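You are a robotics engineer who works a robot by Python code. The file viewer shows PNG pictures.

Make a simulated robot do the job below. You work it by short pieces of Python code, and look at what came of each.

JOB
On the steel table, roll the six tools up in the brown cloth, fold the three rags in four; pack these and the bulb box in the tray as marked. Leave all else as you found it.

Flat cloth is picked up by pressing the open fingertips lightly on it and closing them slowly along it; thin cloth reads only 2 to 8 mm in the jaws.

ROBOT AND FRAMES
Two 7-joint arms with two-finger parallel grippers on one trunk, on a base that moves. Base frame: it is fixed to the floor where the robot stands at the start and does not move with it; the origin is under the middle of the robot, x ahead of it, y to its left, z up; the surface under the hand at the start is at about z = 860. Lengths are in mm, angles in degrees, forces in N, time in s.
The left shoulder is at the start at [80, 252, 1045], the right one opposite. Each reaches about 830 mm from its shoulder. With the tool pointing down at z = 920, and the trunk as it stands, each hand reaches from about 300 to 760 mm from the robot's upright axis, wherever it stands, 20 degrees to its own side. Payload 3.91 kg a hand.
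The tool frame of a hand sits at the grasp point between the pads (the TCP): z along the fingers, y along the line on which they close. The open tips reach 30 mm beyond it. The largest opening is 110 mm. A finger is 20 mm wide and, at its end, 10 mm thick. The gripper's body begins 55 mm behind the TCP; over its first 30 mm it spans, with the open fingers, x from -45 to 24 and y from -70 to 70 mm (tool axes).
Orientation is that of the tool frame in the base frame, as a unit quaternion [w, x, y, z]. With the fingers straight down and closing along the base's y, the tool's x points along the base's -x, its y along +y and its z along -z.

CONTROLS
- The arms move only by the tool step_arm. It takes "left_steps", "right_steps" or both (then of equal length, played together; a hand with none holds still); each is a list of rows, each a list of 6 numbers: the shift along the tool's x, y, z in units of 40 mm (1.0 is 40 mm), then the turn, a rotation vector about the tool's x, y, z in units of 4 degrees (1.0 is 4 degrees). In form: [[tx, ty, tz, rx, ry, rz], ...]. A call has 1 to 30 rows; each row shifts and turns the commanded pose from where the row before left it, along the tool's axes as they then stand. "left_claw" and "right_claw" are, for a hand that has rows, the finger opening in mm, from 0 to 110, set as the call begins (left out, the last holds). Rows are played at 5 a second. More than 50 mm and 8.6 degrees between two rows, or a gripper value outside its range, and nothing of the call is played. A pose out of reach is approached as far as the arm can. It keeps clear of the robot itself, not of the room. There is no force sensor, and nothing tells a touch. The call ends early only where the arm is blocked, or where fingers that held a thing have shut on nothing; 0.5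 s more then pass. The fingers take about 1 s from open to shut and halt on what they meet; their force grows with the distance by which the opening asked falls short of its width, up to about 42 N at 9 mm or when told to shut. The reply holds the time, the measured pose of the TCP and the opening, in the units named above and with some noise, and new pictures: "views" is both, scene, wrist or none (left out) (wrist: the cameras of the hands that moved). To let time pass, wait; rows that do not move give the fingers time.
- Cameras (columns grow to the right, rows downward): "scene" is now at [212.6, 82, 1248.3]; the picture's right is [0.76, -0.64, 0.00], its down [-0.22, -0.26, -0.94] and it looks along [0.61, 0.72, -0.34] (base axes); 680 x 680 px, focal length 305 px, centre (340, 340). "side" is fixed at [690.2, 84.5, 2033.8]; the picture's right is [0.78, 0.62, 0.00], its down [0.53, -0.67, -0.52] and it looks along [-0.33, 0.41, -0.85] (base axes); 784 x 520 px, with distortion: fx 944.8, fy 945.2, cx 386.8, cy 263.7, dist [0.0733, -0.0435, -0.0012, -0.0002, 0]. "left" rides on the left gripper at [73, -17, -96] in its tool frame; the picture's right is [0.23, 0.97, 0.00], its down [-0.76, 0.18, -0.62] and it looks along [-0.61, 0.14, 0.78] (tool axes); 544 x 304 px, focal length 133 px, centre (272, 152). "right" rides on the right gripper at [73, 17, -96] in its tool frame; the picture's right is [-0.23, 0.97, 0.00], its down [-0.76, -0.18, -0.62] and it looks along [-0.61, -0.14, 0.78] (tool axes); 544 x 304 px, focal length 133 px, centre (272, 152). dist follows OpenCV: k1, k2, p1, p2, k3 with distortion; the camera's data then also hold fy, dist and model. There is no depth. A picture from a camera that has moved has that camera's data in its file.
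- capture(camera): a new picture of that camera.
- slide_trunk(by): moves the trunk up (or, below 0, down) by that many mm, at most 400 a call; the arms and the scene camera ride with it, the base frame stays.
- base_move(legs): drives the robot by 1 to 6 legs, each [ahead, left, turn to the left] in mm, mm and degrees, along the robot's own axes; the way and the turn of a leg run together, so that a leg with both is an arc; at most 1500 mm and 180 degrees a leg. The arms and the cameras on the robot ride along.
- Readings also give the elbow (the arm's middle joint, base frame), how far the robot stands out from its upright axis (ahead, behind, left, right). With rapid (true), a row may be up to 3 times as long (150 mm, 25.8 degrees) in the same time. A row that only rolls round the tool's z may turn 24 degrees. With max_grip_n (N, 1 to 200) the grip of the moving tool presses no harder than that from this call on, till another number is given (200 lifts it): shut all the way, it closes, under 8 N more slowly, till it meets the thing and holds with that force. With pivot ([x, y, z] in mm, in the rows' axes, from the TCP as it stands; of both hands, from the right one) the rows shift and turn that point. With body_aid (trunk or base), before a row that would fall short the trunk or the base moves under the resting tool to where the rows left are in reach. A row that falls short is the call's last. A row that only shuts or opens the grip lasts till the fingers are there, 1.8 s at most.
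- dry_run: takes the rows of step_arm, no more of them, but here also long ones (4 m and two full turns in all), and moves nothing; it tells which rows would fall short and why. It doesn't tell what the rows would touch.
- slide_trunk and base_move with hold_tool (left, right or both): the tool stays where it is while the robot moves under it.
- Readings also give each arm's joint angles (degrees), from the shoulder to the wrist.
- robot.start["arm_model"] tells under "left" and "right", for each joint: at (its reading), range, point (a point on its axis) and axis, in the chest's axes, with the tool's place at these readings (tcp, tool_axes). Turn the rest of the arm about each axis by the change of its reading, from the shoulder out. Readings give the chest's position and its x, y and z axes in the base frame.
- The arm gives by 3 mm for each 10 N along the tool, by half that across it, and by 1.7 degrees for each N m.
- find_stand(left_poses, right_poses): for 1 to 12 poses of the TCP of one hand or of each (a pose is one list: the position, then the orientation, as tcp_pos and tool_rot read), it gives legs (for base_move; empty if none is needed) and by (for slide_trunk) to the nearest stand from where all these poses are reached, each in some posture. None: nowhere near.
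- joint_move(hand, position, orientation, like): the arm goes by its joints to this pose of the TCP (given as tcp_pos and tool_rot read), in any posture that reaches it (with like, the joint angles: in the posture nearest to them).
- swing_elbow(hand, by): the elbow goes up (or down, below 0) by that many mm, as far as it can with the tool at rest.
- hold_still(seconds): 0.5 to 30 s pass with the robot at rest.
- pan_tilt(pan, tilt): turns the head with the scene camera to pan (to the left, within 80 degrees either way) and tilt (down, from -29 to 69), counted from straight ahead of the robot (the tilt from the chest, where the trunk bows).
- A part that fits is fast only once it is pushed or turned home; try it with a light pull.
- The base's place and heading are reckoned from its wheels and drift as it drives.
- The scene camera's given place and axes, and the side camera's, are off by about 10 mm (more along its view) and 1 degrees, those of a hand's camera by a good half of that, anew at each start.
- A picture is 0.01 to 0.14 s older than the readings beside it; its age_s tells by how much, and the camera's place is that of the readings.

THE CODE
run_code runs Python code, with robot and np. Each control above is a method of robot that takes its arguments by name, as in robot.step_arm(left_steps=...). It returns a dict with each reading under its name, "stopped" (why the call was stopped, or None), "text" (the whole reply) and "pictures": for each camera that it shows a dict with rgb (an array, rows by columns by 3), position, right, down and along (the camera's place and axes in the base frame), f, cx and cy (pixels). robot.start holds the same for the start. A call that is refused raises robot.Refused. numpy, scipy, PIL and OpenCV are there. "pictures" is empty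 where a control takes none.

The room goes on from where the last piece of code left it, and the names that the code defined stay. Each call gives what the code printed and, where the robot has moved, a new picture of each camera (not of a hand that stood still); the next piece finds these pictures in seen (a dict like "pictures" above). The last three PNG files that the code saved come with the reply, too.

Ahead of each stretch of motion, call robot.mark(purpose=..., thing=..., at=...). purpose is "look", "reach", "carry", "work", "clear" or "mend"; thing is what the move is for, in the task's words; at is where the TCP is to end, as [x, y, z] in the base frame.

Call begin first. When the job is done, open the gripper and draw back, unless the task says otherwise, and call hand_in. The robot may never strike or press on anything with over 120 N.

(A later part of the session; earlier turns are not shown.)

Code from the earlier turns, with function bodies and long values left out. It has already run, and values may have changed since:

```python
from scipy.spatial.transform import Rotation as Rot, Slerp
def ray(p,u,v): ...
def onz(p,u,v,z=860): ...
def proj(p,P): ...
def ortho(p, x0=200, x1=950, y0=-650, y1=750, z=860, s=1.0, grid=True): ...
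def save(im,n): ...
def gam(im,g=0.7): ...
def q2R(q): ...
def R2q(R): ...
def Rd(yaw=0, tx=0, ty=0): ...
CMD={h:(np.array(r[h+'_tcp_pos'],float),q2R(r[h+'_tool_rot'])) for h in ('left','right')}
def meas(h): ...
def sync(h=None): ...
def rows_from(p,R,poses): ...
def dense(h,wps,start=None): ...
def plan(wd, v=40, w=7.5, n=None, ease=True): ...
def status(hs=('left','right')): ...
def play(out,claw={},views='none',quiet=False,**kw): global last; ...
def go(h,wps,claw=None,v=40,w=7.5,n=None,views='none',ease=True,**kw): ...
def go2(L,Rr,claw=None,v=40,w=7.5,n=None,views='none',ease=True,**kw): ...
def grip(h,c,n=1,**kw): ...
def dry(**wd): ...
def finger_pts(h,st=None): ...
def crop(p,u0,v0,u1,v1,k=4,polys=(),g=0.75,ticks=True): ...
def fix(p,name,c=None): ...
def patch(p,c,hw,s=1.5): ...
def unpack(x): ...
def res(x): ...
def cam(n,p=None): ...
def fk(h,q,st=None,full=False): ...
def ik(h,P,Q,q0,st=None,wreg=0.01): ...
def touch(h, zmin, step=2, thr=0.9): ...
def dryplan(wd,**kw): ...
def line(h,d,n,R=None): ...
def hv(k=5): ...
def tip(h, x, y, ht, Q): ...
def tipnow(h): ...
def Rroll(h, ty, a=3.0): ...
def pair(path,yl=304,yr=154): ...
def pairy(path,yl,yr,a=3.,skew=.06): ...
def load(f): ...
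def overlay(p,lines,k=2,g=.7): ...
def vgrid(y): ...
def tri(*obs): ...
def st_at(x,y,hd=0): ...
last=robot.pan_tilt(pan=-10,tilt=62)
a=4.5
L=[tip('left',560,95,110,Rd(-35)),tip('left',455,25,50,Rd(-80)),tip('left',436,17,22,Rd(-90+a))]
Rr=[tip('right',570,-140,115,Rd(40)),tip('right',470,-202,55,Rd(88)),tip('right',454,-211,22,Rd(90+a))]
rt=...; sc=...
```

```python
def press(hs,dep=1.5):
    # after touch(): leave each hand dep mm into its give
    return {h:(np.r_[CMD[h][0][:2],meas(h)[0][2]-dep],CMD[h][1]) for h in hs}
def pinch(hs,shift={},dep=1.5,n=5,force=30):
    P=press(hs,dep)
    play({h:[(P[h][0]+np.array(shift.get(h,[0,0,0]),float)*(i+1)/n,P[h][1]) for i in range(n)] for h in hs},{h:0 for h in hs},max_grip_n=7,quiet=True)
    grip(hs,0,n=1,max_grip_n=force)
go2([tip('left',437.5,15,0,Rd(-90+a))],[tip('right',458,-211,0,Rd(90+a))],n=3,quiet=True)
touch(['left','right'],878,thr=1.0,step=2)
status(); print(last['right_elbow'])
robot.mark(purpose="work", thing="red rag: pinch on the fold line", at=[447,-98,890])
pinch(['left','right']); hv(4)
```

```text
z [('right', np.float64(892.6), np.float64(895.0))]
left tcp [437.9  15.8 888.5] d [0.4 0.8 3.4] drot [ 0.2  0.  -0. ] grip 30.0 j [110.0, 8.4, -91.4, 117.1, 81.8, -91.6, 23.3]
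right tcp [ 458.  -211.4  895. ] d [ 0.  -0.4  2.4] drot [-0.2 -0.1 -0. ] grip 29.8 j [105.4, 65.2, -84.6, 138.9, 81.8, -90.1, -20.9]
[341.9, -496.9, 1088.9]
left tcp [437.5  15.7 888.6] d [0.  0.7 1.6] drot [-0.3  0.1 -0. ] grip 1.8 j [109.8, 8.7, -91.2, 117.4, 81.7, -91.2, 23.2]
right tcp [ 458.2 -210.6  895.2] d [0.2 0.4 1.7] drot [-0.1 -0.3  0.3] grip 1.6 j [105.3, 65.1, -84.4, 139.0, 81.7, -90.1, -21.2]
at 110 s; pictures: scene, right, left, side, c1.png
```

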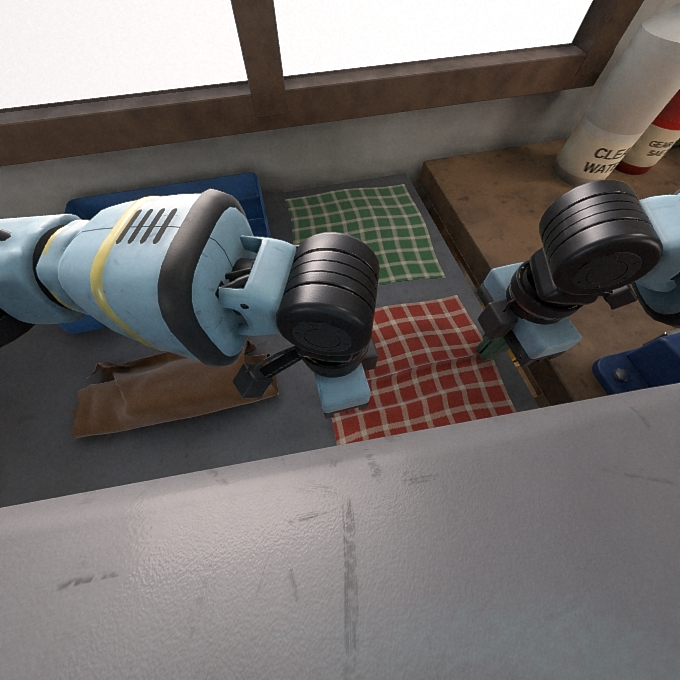

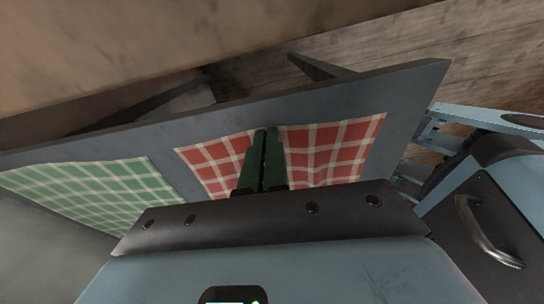

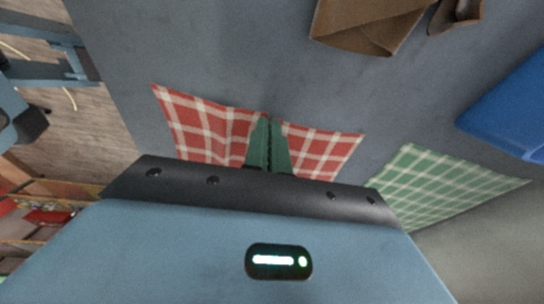

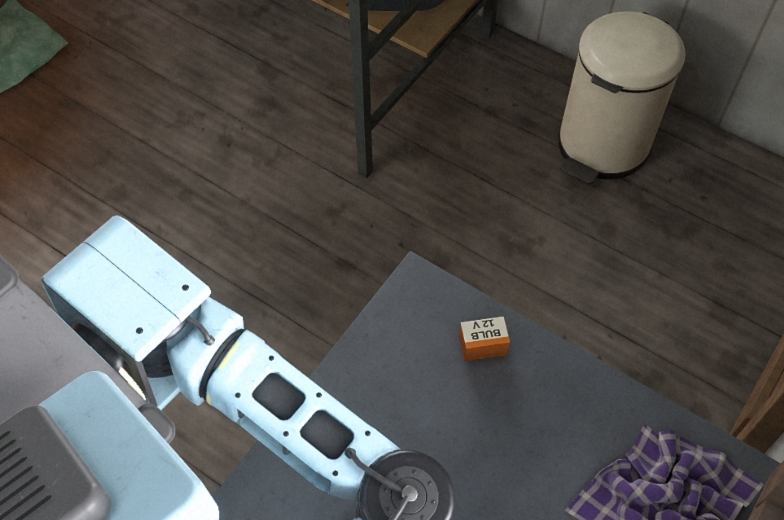

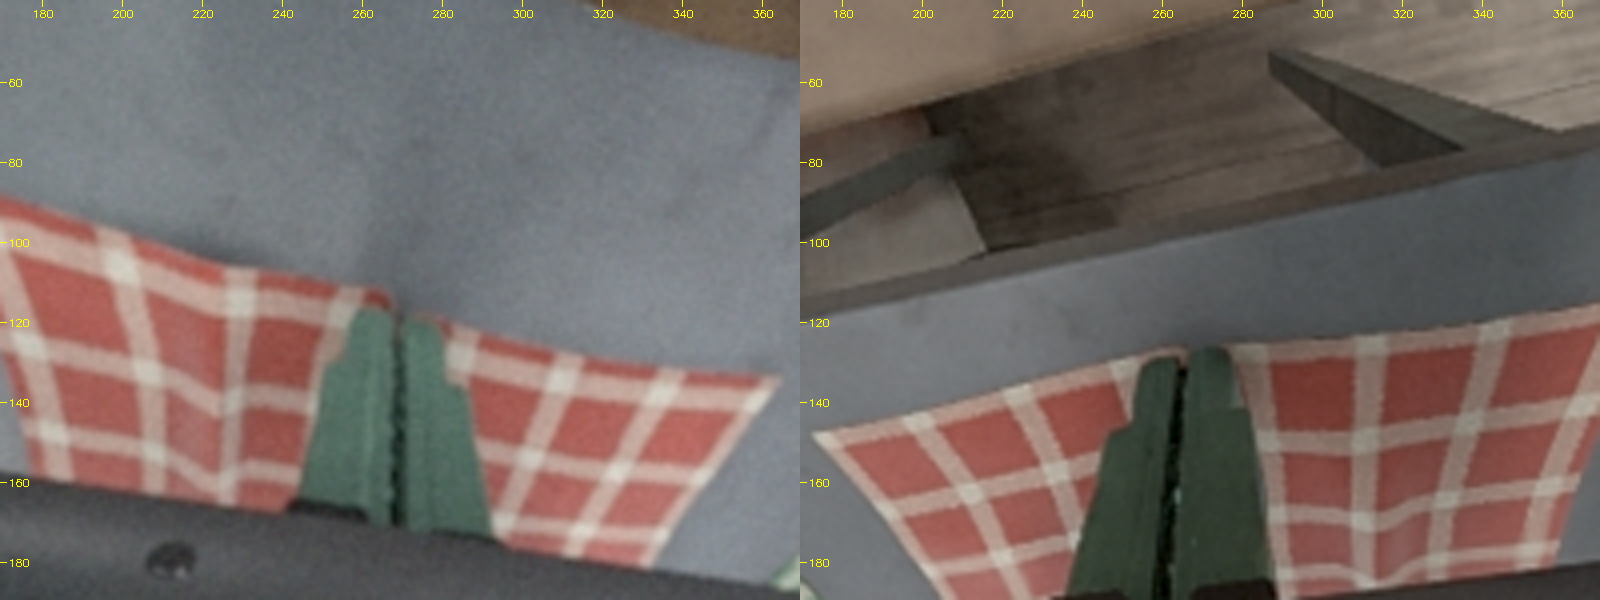

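```python
ZT={'left':887.5,'right':894.0}
def bar(cx,cy,ht,half,a=4.2,t=0):
    # both hands on a fold line that runs along y (turned by a), jaws across it, leaned by t about it
    u=np.array([-np.sin(np.radians(a)),np.cos(np.radians(a))])*half
    return tip('left',cx+u[0],cy+u[1],ht,Rroll('left',t,a)),tip('right',cx-u[0],cy-u[1],ht,Rroll('right',t,a))
def bars(path): 
    B_=[bar(*p) for p in path]; return [b[0] for b in B_],[b[1] for b in B_]
robot.mark(purpose="work", thing="red rag: first fold", at=[450,-90,1025])
L,Rr=bars([(448,-97,40,113.5,5),(449,-93,100,114,4.6),(450,-88,138,114.5,4.2,4)])
L2,R2=bars([(462,-86,112,114.5,4.2,10),(505,-80,72,114.5,4.2,24),(548,-75,32,114.5,4.2,36),(572,-72,10,114.5,4.2,42)])
if dryplan({'left':L+L2,'right':Rr+R2},v=25):
    go2(L,Rr,v=25); hv(4); save(crop(cam('scene'),280,200,580,460,4),'c2')
```

```text
dry: every row is in reach
left tcp [ 443.7   26.8 1025.5] d [-0.   0.5  0.1] drot [-0.1 -0.  -0.1] grip 1.8 j [124.8, 10.5, -78.5, 114.4, 105.0, -97.3, 20.1]
right tcp [ 460.7 -202.  1030.7] d [ 0.2  0.  -1.2] drot [0.2 0.1 0.1] grip 1.6 j [123.1, 60.0, -73.9, 132.8, 109.9, -104.2, -18.4]
at 113 s; pictures: scene, right, left, side, c1.png, c2.png
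```

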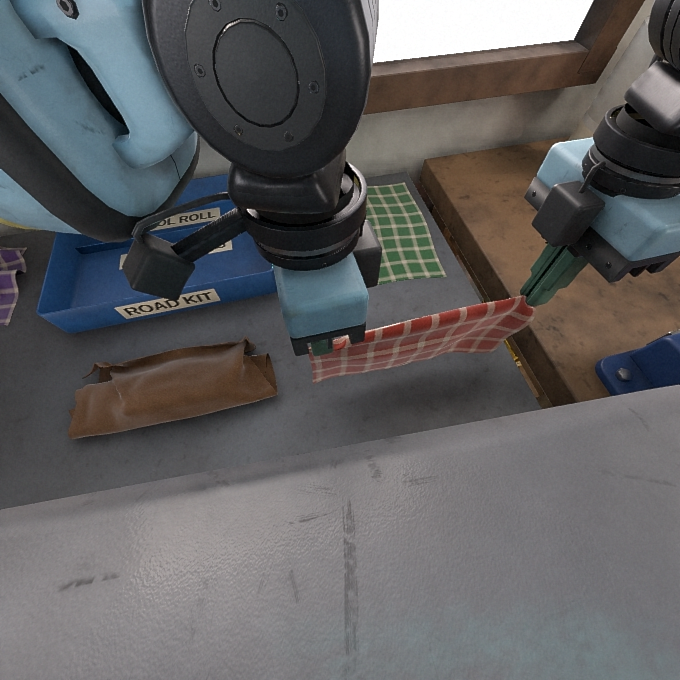

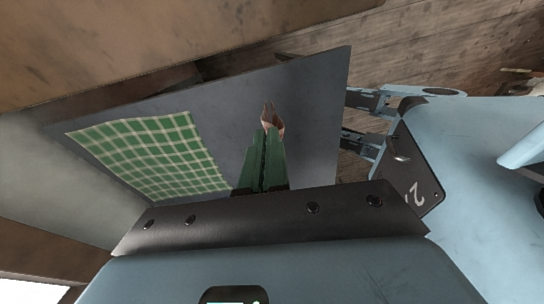

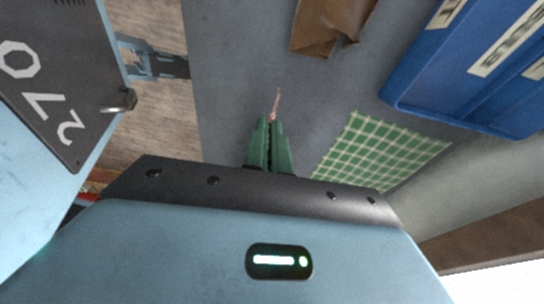

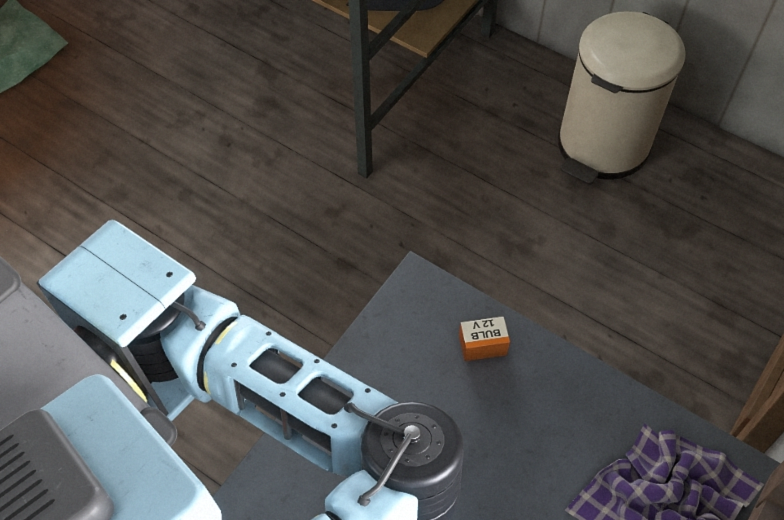

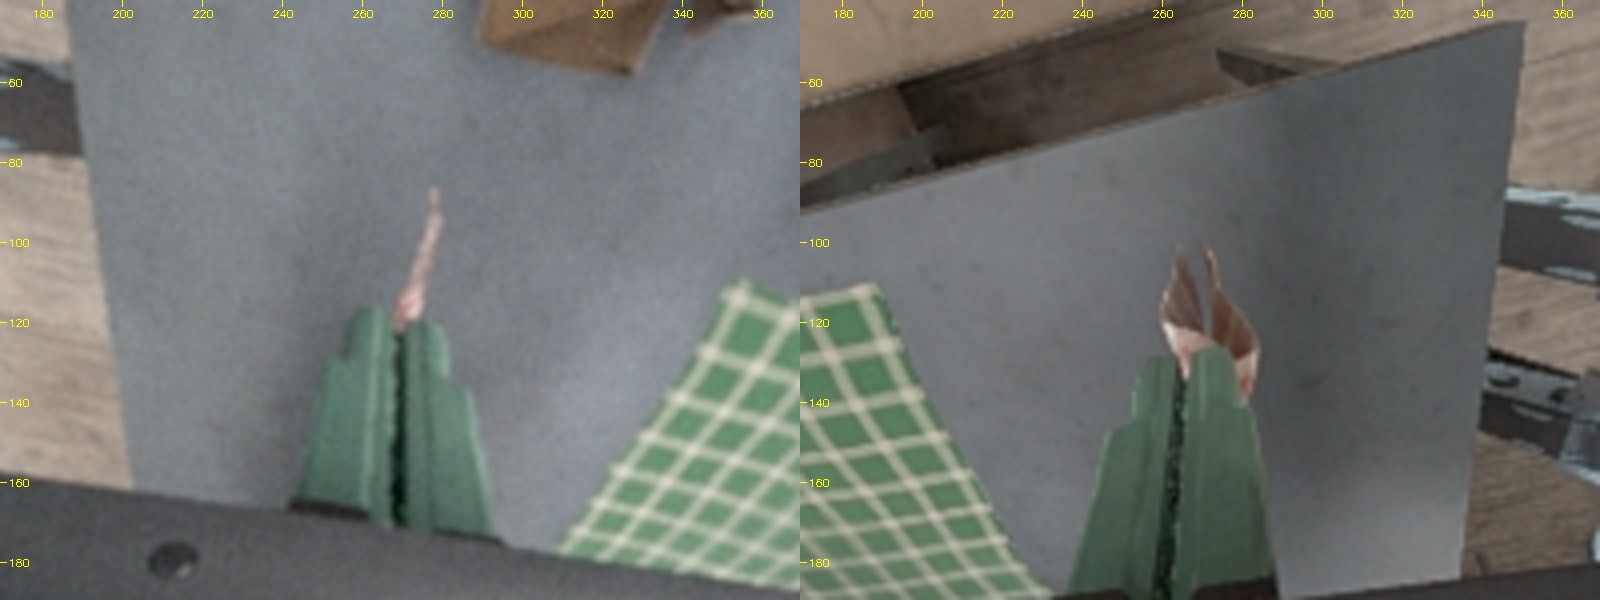

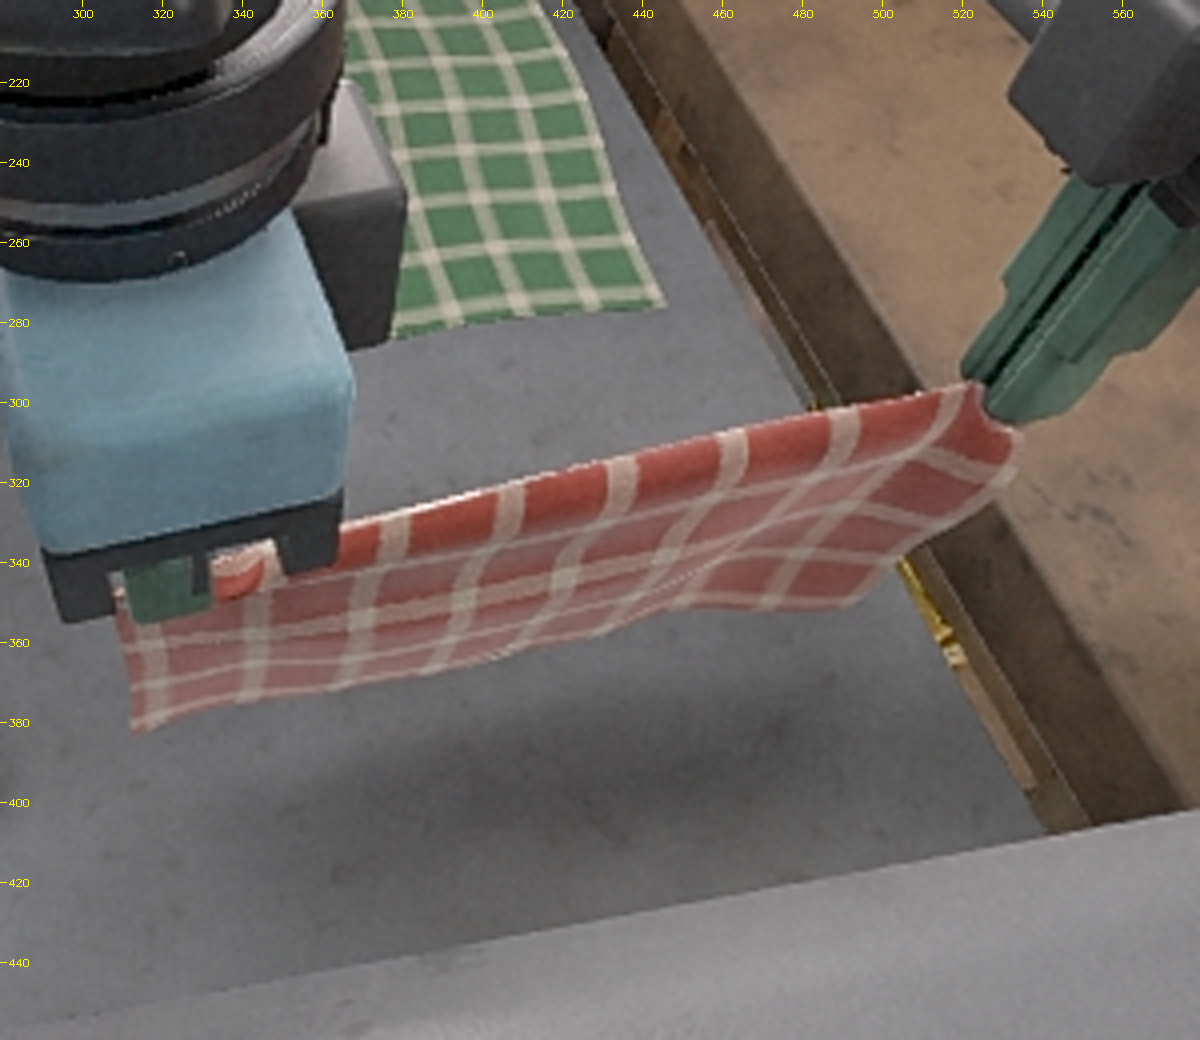

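```python
go2(L2,R2,v=18,w=6)
robot.mark(purpose="clear", thing="red rag, first fold", at=[620,-70,950])
L,Rr=bars([(575,-72,11,114.5,4.2,42),(592,-71,14,114.5,4.2,42),(606,-70,30,114.5,4.2,34),(606,-70,60,114.5,4.2,18)])
if dryplan({'left':L,'right':Rr},v=14,w=6):
    go2(L,Rr,claw=12,v=14,w=6); hv(4); sc=cam('scene'); save(gam(ortho(sc,400,660,-250,110,863,3.2)),'o1')
```

```text
left tcp [583.3  44.4 890. ] d [-0.3  0.7  0.2] drot [ 0.1 -0.   0.1] grip 1.8 j [106.9, 3.1, -87.7, 56.9, 116.3, -106.9, -27.5]
right tcp [ 600.9 -184.5  896.1] d [ 0.5  0.2 -0.2] drot [ 0.  -0.1 -0. ] grip 1.6 j [118.5, 29.4, -107.1, 70.9, 120.9, -108.3, -52.9]
dry: every row is in reach
left tcp [606.9  46.2 946.2] d [0.  1.3 0.2] drot [-0.2 -0.1 -0.1] grip 11.8 j [117.2, 9.0, -88.2, 74.9, 105.9, -97.3, -18.7]
right tcp [ 623.8 -183.2  953. ] d [0.2 0.3 0.5] drot [ 0.  -0.1  0.2] grip 11.4 j [128.7, 37.5, -104.4, 87.5, 111.3, -95.6, -46.3]
at 118 s; pictures: scene, right, left, side, c1.png, o1.png
```

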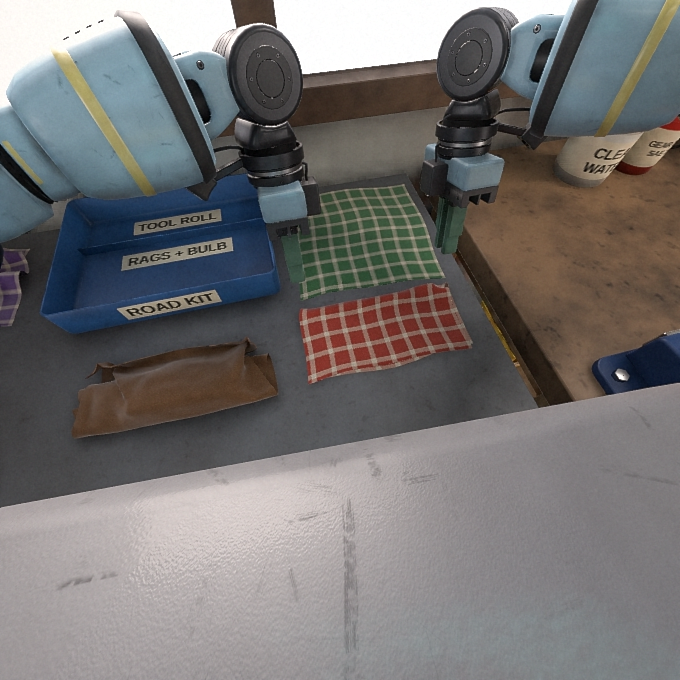

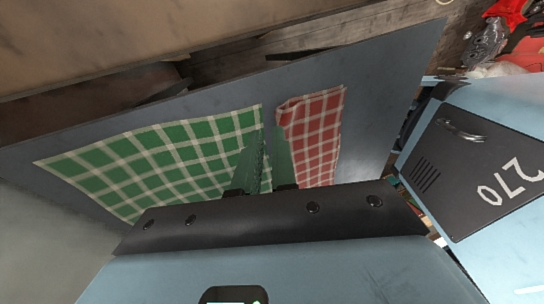

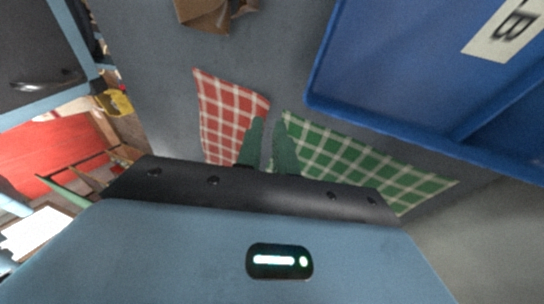

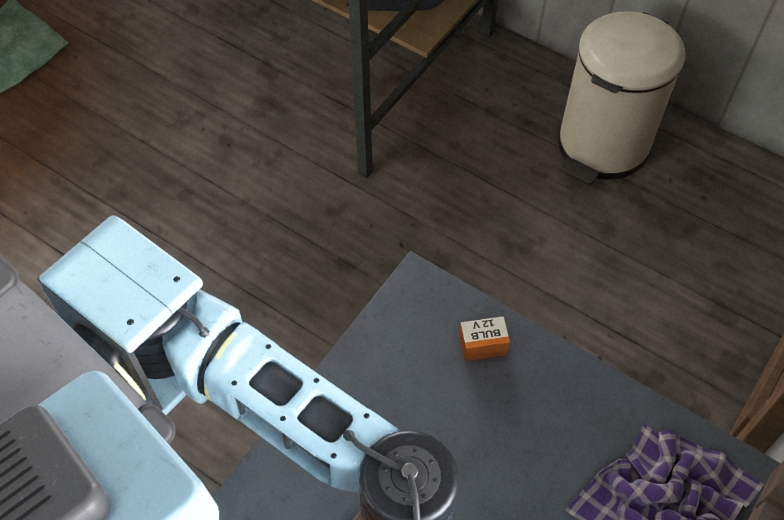

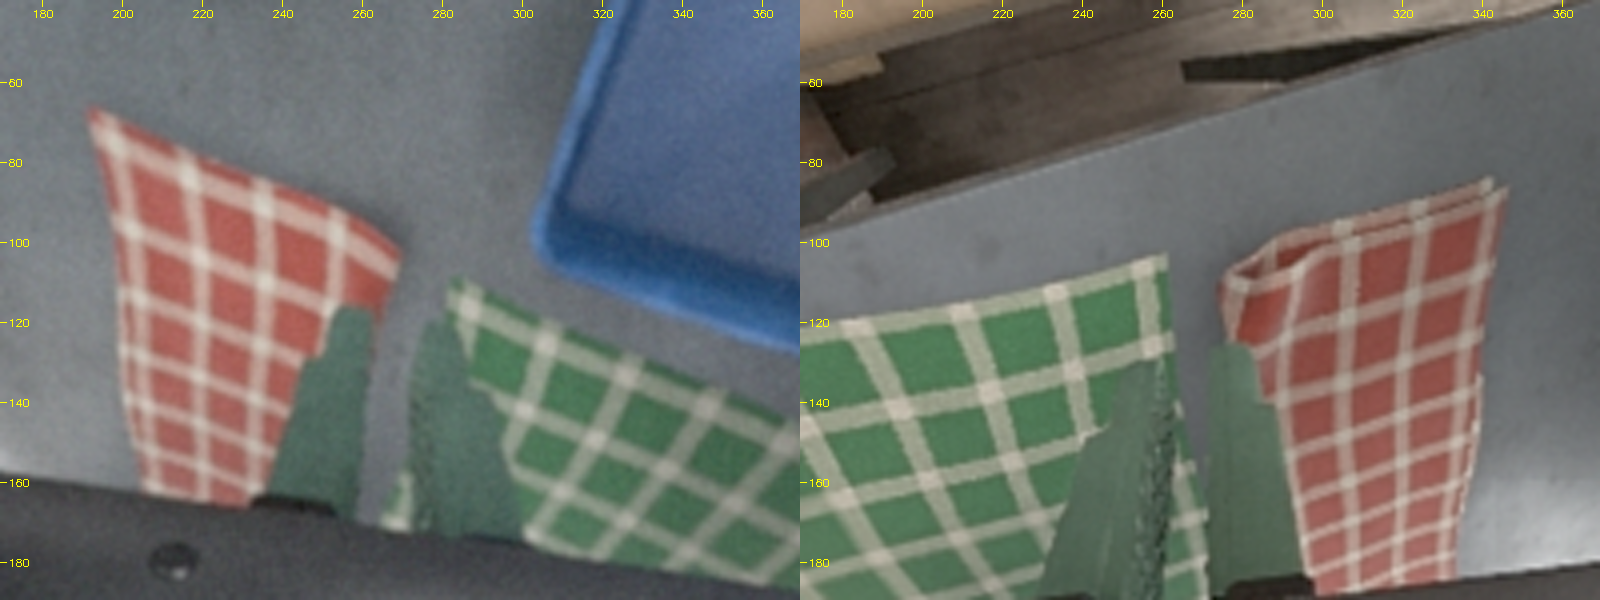

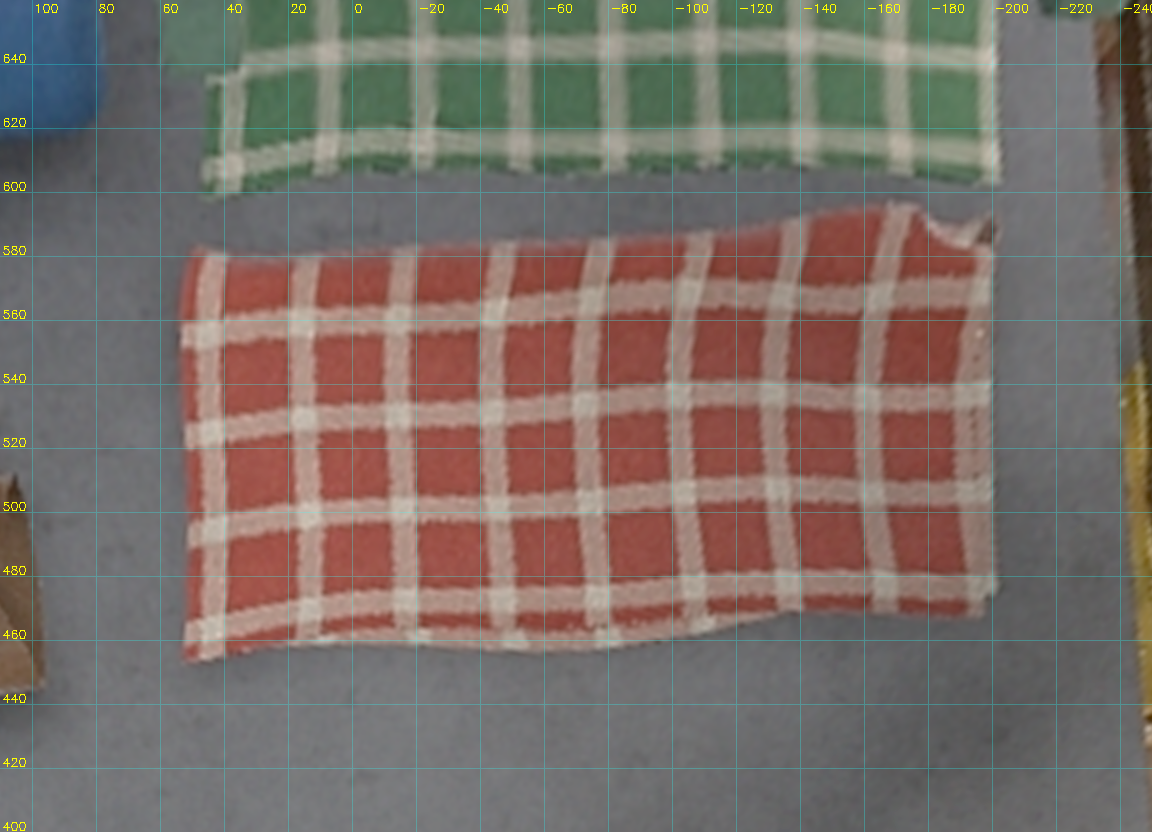

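```python
def Rnf(h,lean,side=0,a=0):
    # near/far stance: right hand near (camera to the robot), left hand far; lean about the closing line, side about the fold line
    return Rot.from_euler('z',a,degrees=True)*Rot.from_euler('x',-side,degrees=True)*Rot.from_euler('y',lean,degrees=True)*Rd(-180 if h=='left' else 0)
def nf(cx,cy,ht,half=50,a=0,side=0,ln=-5,lf_=10):
    u=np.array([np.cos(np.radians(a)),np.sin(np.radians(a))])*half
    return tip('left',cx+u[0],cy+u[1],ht,Rnf('left',lf_,side,a)),tip('right',cx-u[0],cy-u[1],ht,Rnf('right',ln,side,a))
def nfs(path):
    B_=[nf(*p) for p in path]; return [b[0] for b in B_],[b[1] for b in B_]
for ln,lf_ in ((0,10),(-5,10),(-5,15)):
    l1,r1_=nf(523,-73.5,25,50,0,0,ln,lf_); l2,r2_=nf(523,-73.5,0,50,0,0,ln,lf_); l3,r3_=nf(560,-40,180,50,0,0,ln,lf_)
    L=[tip('left',610,10,65,Rot.from_euler('y',14,degrees=True)*Rd(-135)),l1,l2,l3]
    Rr=[tip('right',520,-160,65,Rd(47)),r1_,r2_,r3_]
    print(ln,lf_); dryplan({'left':L,'right':Rr},v=35,w=8)
```

```text
0 10
dry: every row is in reach
-5 10
dry: every row is in reach
-5 15
dry: every row is in reach
at 118 s; pictures: scene, side
```

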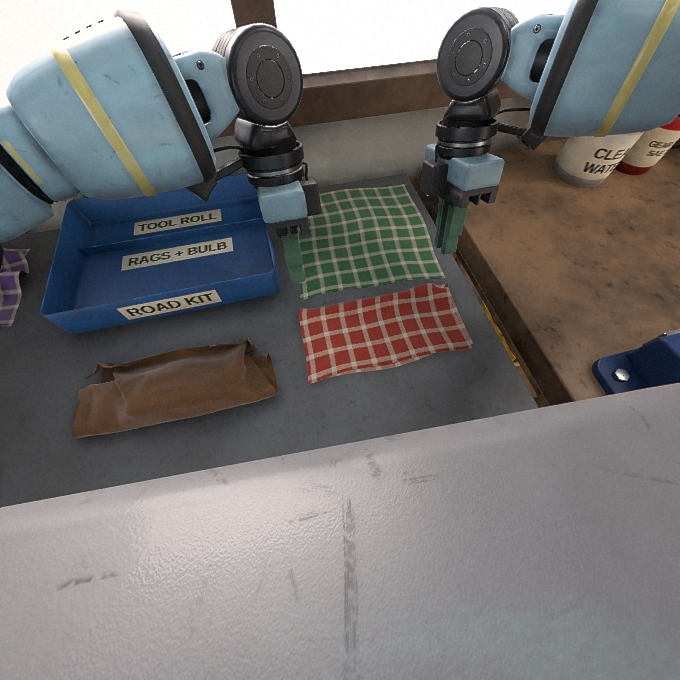

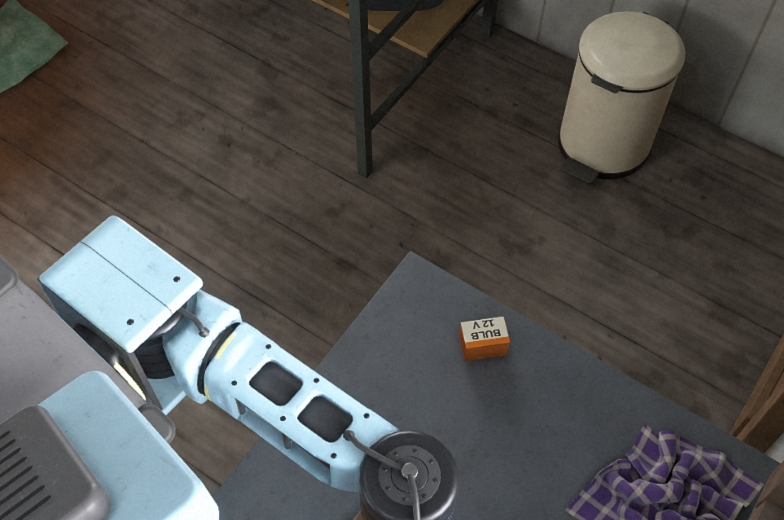

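```python
l1,r1_=nf(523,-73.5,20,20,0,0,0,0); print('test of a clash:'); dryplan({'left':[l1],'right':[r1_]},v=35,w=8)
robot.mark(purpose="reach", thing="red rag, second fold line", at=[524,-73,890])
l1,r1_=nf(524,-73.5,22,47.5,0,0,-5,9)
L=[tip('left',610,10,62,Rot.from_euler('y',14,degrees=True)*Rd(-135)),l1]
Rr=[tip('right',520,-160,62,Rd(47)),r1_]
if dryplan({'left':L,'right':Rr},v=35,w=8):
    go2(L,Rr,claw=32,v=35,w=8); hv(4)
    rt=cam('right'); lf=cam('left')
    save(np.hstack([gam(ortho(lf,440,620,-215,75,859,2.8)),gam(ortho(rt,440,620,-215,75,866,2.8))]),'o1')
```

```text
test of a clash:
dry: left hand would fall short: row 10, 11 (row 10: the arm would meet the other arm; short by 11.0 mm and 8.0 degrees; another posture of the arm reaches the last pose; with body_aid the robot looks for a place from which the rows are in reach)
right hand would fall short: row 10 (row 10: the arm would meet the other arm; short by 7.0 mm and 4.0 degrees; another posture of the arm reaches the last pose; with body_aid the robot looks for a place from which the rows are in reach)
dry: every row is in reach
left tcp [576.2 -72.2 909.7] d [0.  1.3 0.6] drot [ 0.3 -0.1 -0. ] grip 31.9 j [113.0, -8.5, -87.8, 67.4, 93.1, -93.3, -103.8]
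right tcp [474.  -73.3 916.4] d [0.1 0.2 0.5] drot [-0.  -0.2 -0. ] grip 31.5 j [133.7, 33.8, -109.6, 133.3, 87.0, -74.2, 98.4]
at 121 s; pictures: scene, right, left, side, c1.png, o1.png
```

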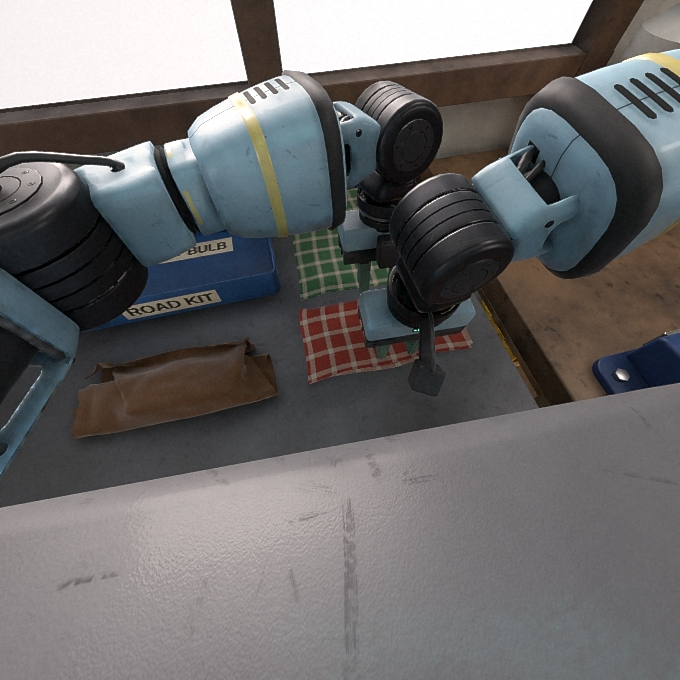

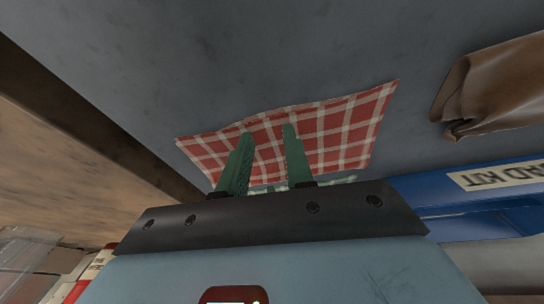

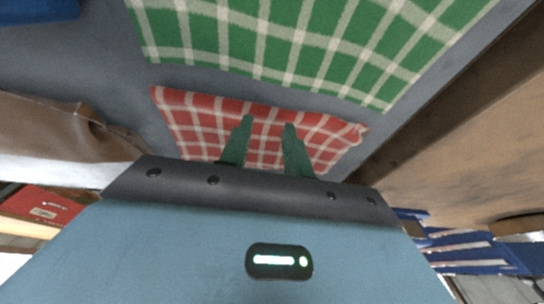

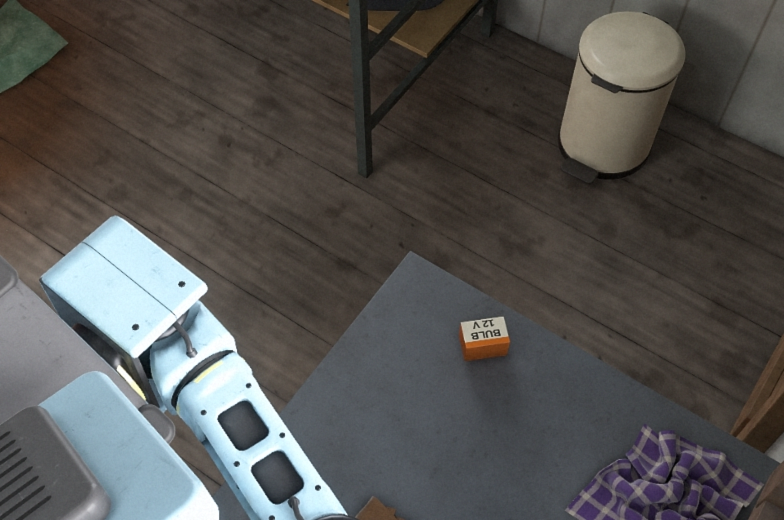

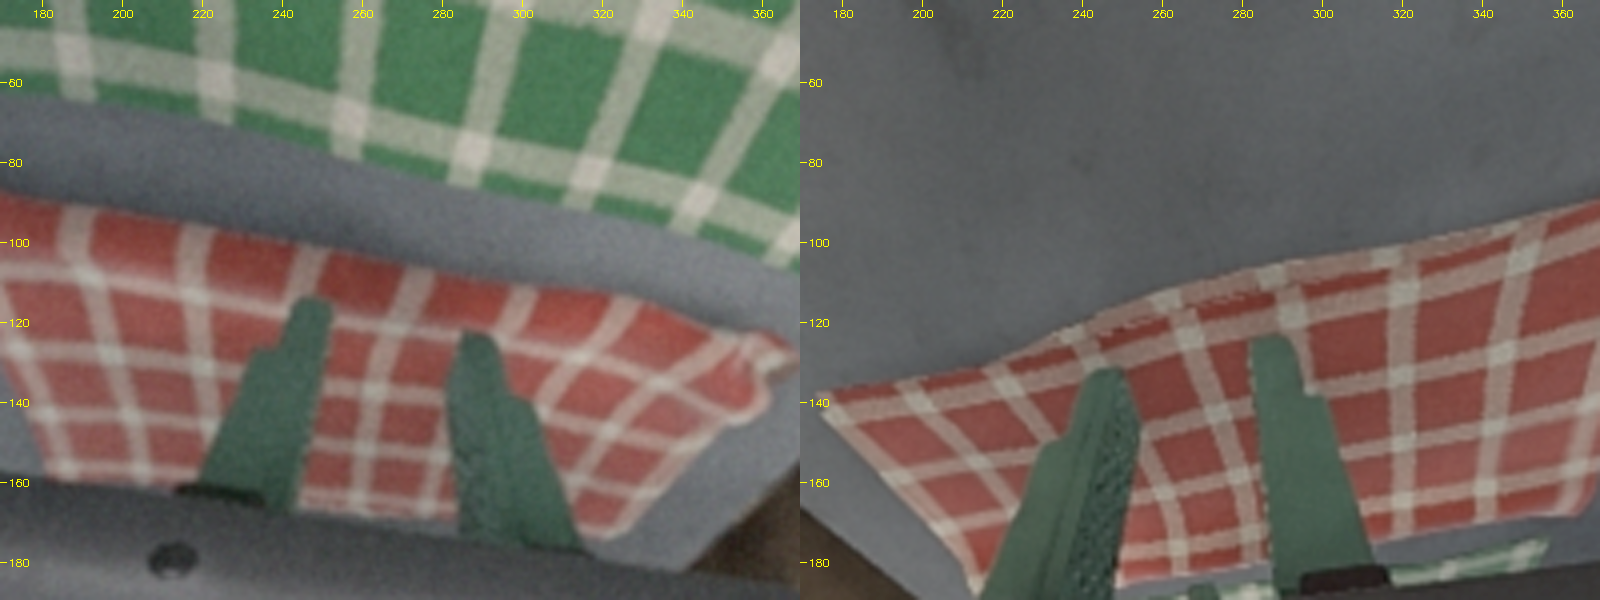

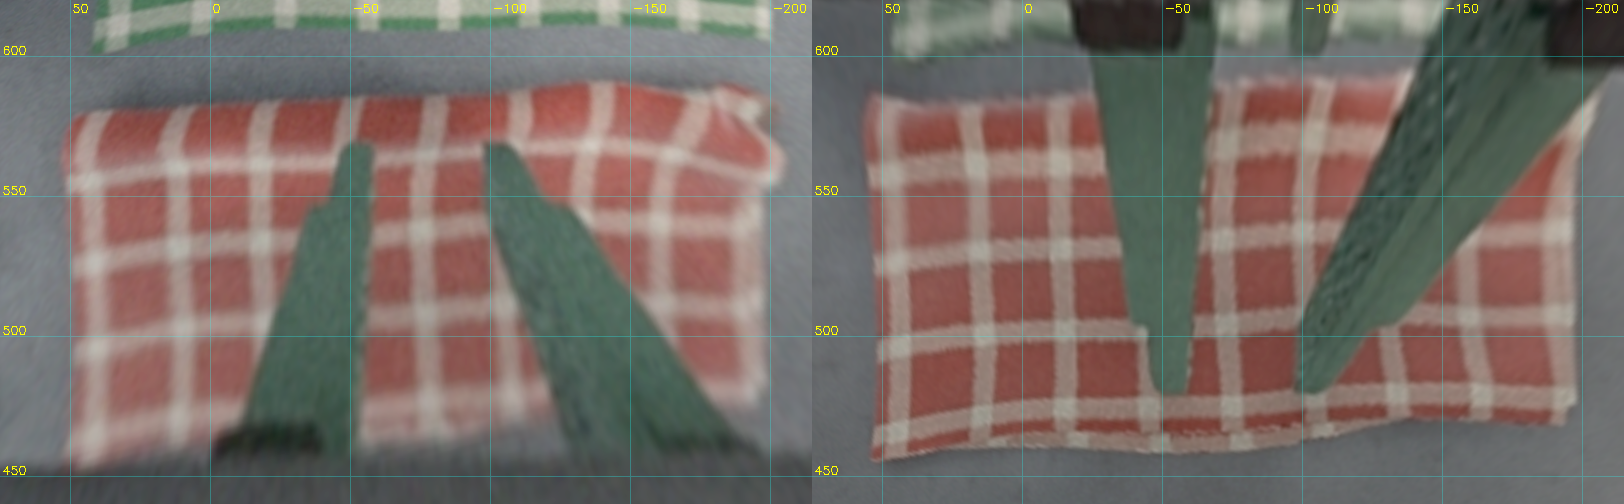

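```python
go2([tip('left',571,-76.5,2.5,Rnf('left',9))],[tip('right',477,-73,1.5,Rnf('right',-5))],n=3)
touch(['left','right'],880,thr=1.0,step=2)
robot.mark(purpose="work", thing="red rag: second fold", at=[524,-73,960])
pinch(['left','right'],dep=1.8); hv(4)
```

```text
left tcp [576.4 -75.2 890.2] d [0.7 1.3 0.6] drot [ 0.4 -0.1  0.1] grip 31.9 j [111.1, -9.2, -88.8, 66.2, 91.6, -91.9, -104.4]
right tcp [474.  -73.1 896.7] d [-0.4 -0.1  1.3] drot [-0.  -0.2  0.1] grip 31.5 j [131.1, 33.4, -111.1, 132.9, 83.4, -73.2, 99.2]
  z [('left', np.float64(887.6), np.float64(888.3))]
  z [('left', np.float64(885.6), np.float64(888.0))]
left tcp [575.3 -75.8 888.3] d [-0.4  0.7  2.1] drot [-0.1  0.1  0. ] grip 2.3 j [110.8, -9.1, -88.7, 66.5, 91.3, -91.6, -104.4]
right tcp [475.6 -72.4 896.8] d [1.2 0.6 1.8] drot [ 0.2 -0.   0.1] grip 3.0 j [131.0, 33.4, -111.0, 132.5, 83.7, -73.2, 98.7]
at 127 s; pictures: scene, right, left, side, c1.png
```

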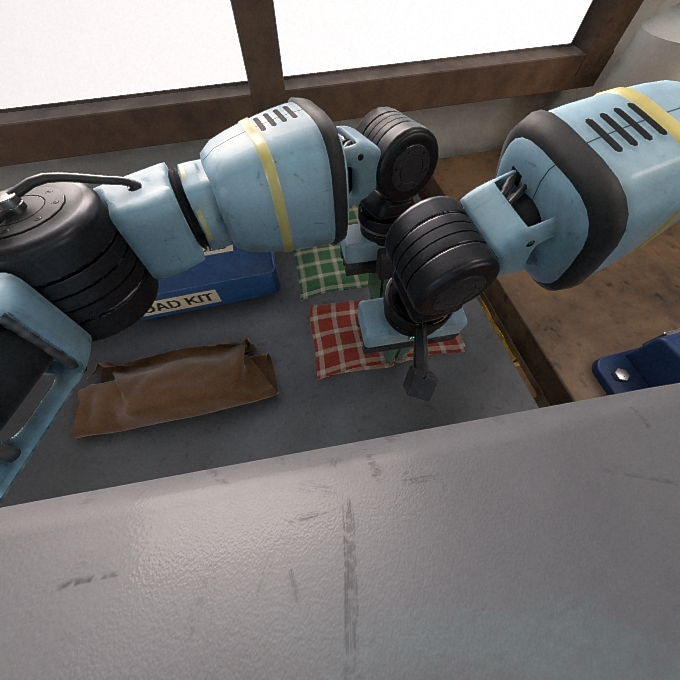

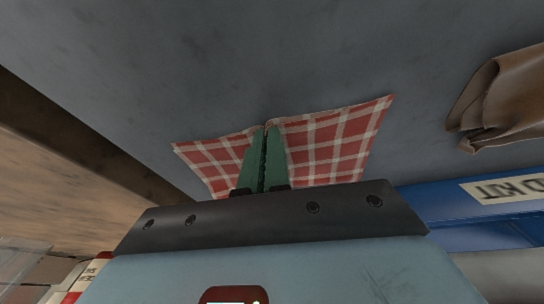

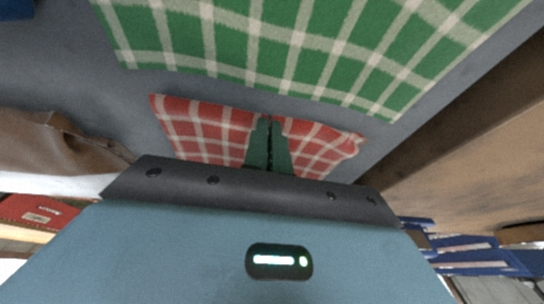

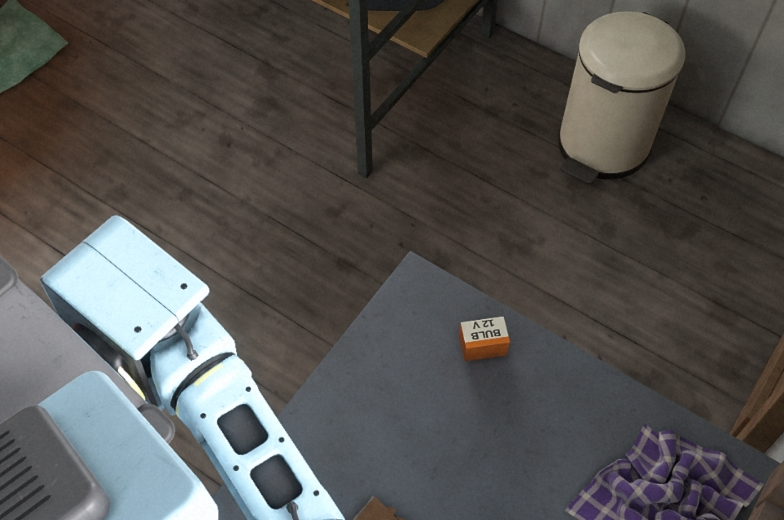

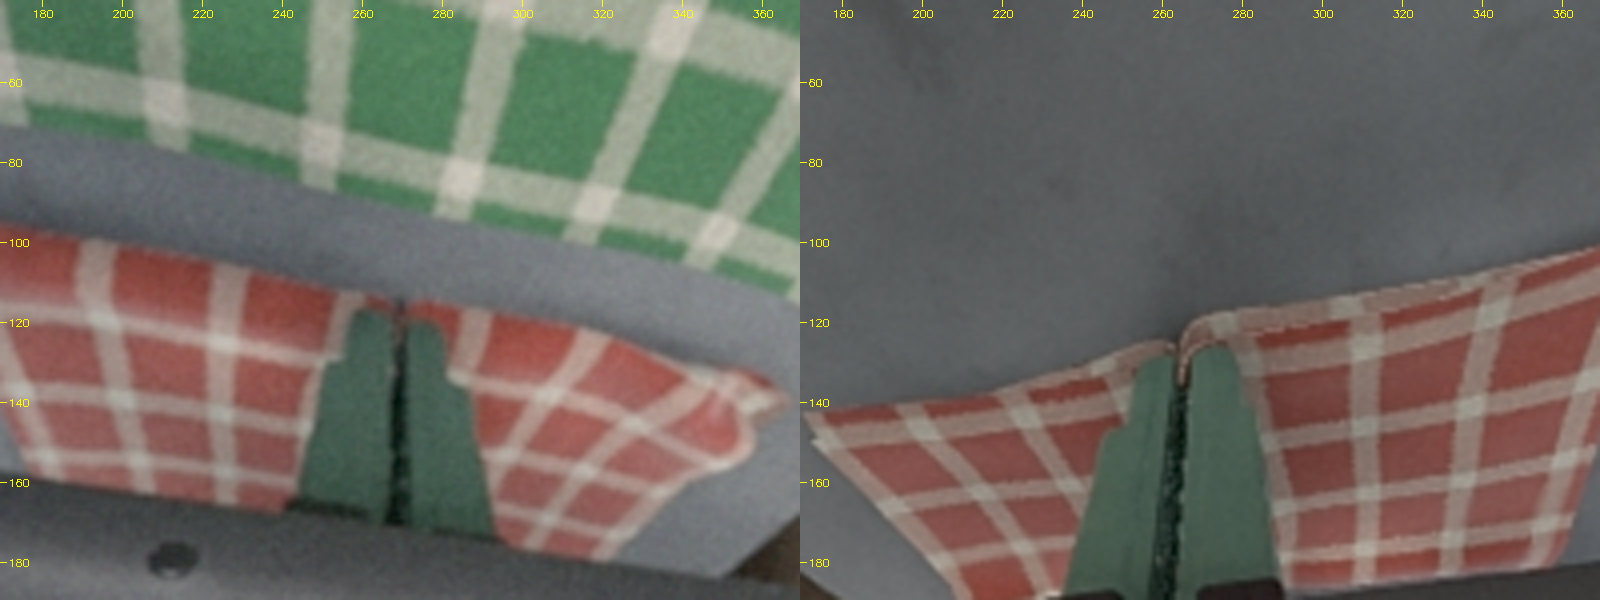

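```python
def duo(cx,cy,ht,a=4.2,t=0,half=47.5,oL=8,oR=6):
    # hands side by side on a fold line along y turned by a (a=-90: left far, right near); t leans both forward, oL/oR lean them apart
    Rz=Rot.from_euler('z',a,degrees=True); u=Rz.apply([0,half,0]); T=Rz*Rot.from_euler('y',t,degrees=True)
    return (tip('left',cx+u[0],cy+u[1],ht,T*Rot.from_euler('x',-oL,degrees=True)*Rd(-90)),
            tip('right',cx-u[0],cy-u[1],ht,T*Rot.from_euler('x',oR,degrees=True)*Rd(90)))
def duos(path):
    B_=[duo(*p) for p in path]; return [b[0] for b in B_],[b[1] for b in B_]
print(duo(524,-74.5,2,-90,0,47.5,9,5)[0][0],CMD['left'][0],np.degrees((duo(524,-74.5,2,-90,0,47.5,9,5)[0][1]*CMD['left'][1].inv()).magnitude()))
robot.mark(purpose="carry", thing="red rag, folded in four", at=[610,46,1070])
L,Rr=duos([(524,-74,45,-90,0,47.5,9,5),(526,-72,110,-86,0,48,9,5),(540,-55,150,-66,0,48,9,6),(565,-20,172,-40,0,48,9,7),(590,20,180,-15,0,48,8,8),(608,46,180,4.2,0,48,8,8)])
if dryplan({'left':L,'right':Rr},v=28,w=6):
    go2(L,Rr,v=28,w=6); hv(4)
```

```text
[576.19 -74.5  889.13] [575.69 -76.5  886.2 ] 5.753538512141772e-15
dry: every row is in reach
left tcp [ 604.9   98.8 1068.1] d [0.7 0.8 0.9] drot [-0.  -0.1  0.2] grip 2.3 j [128.3, 23.7, -80.4, 95.2, 102.4, -94.7, -11.8]
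right tcp [ 612.3   -5.9 1074.5] d [0.5 0.1 0.8] drot [0.5 0.3 0.2] grip 2.9 j [133.8, 22.7, -87.2, 91.4, 108.5, -90.7, -23.9]
at 133 s; pictures: scene, right, left, side, c1.png
```

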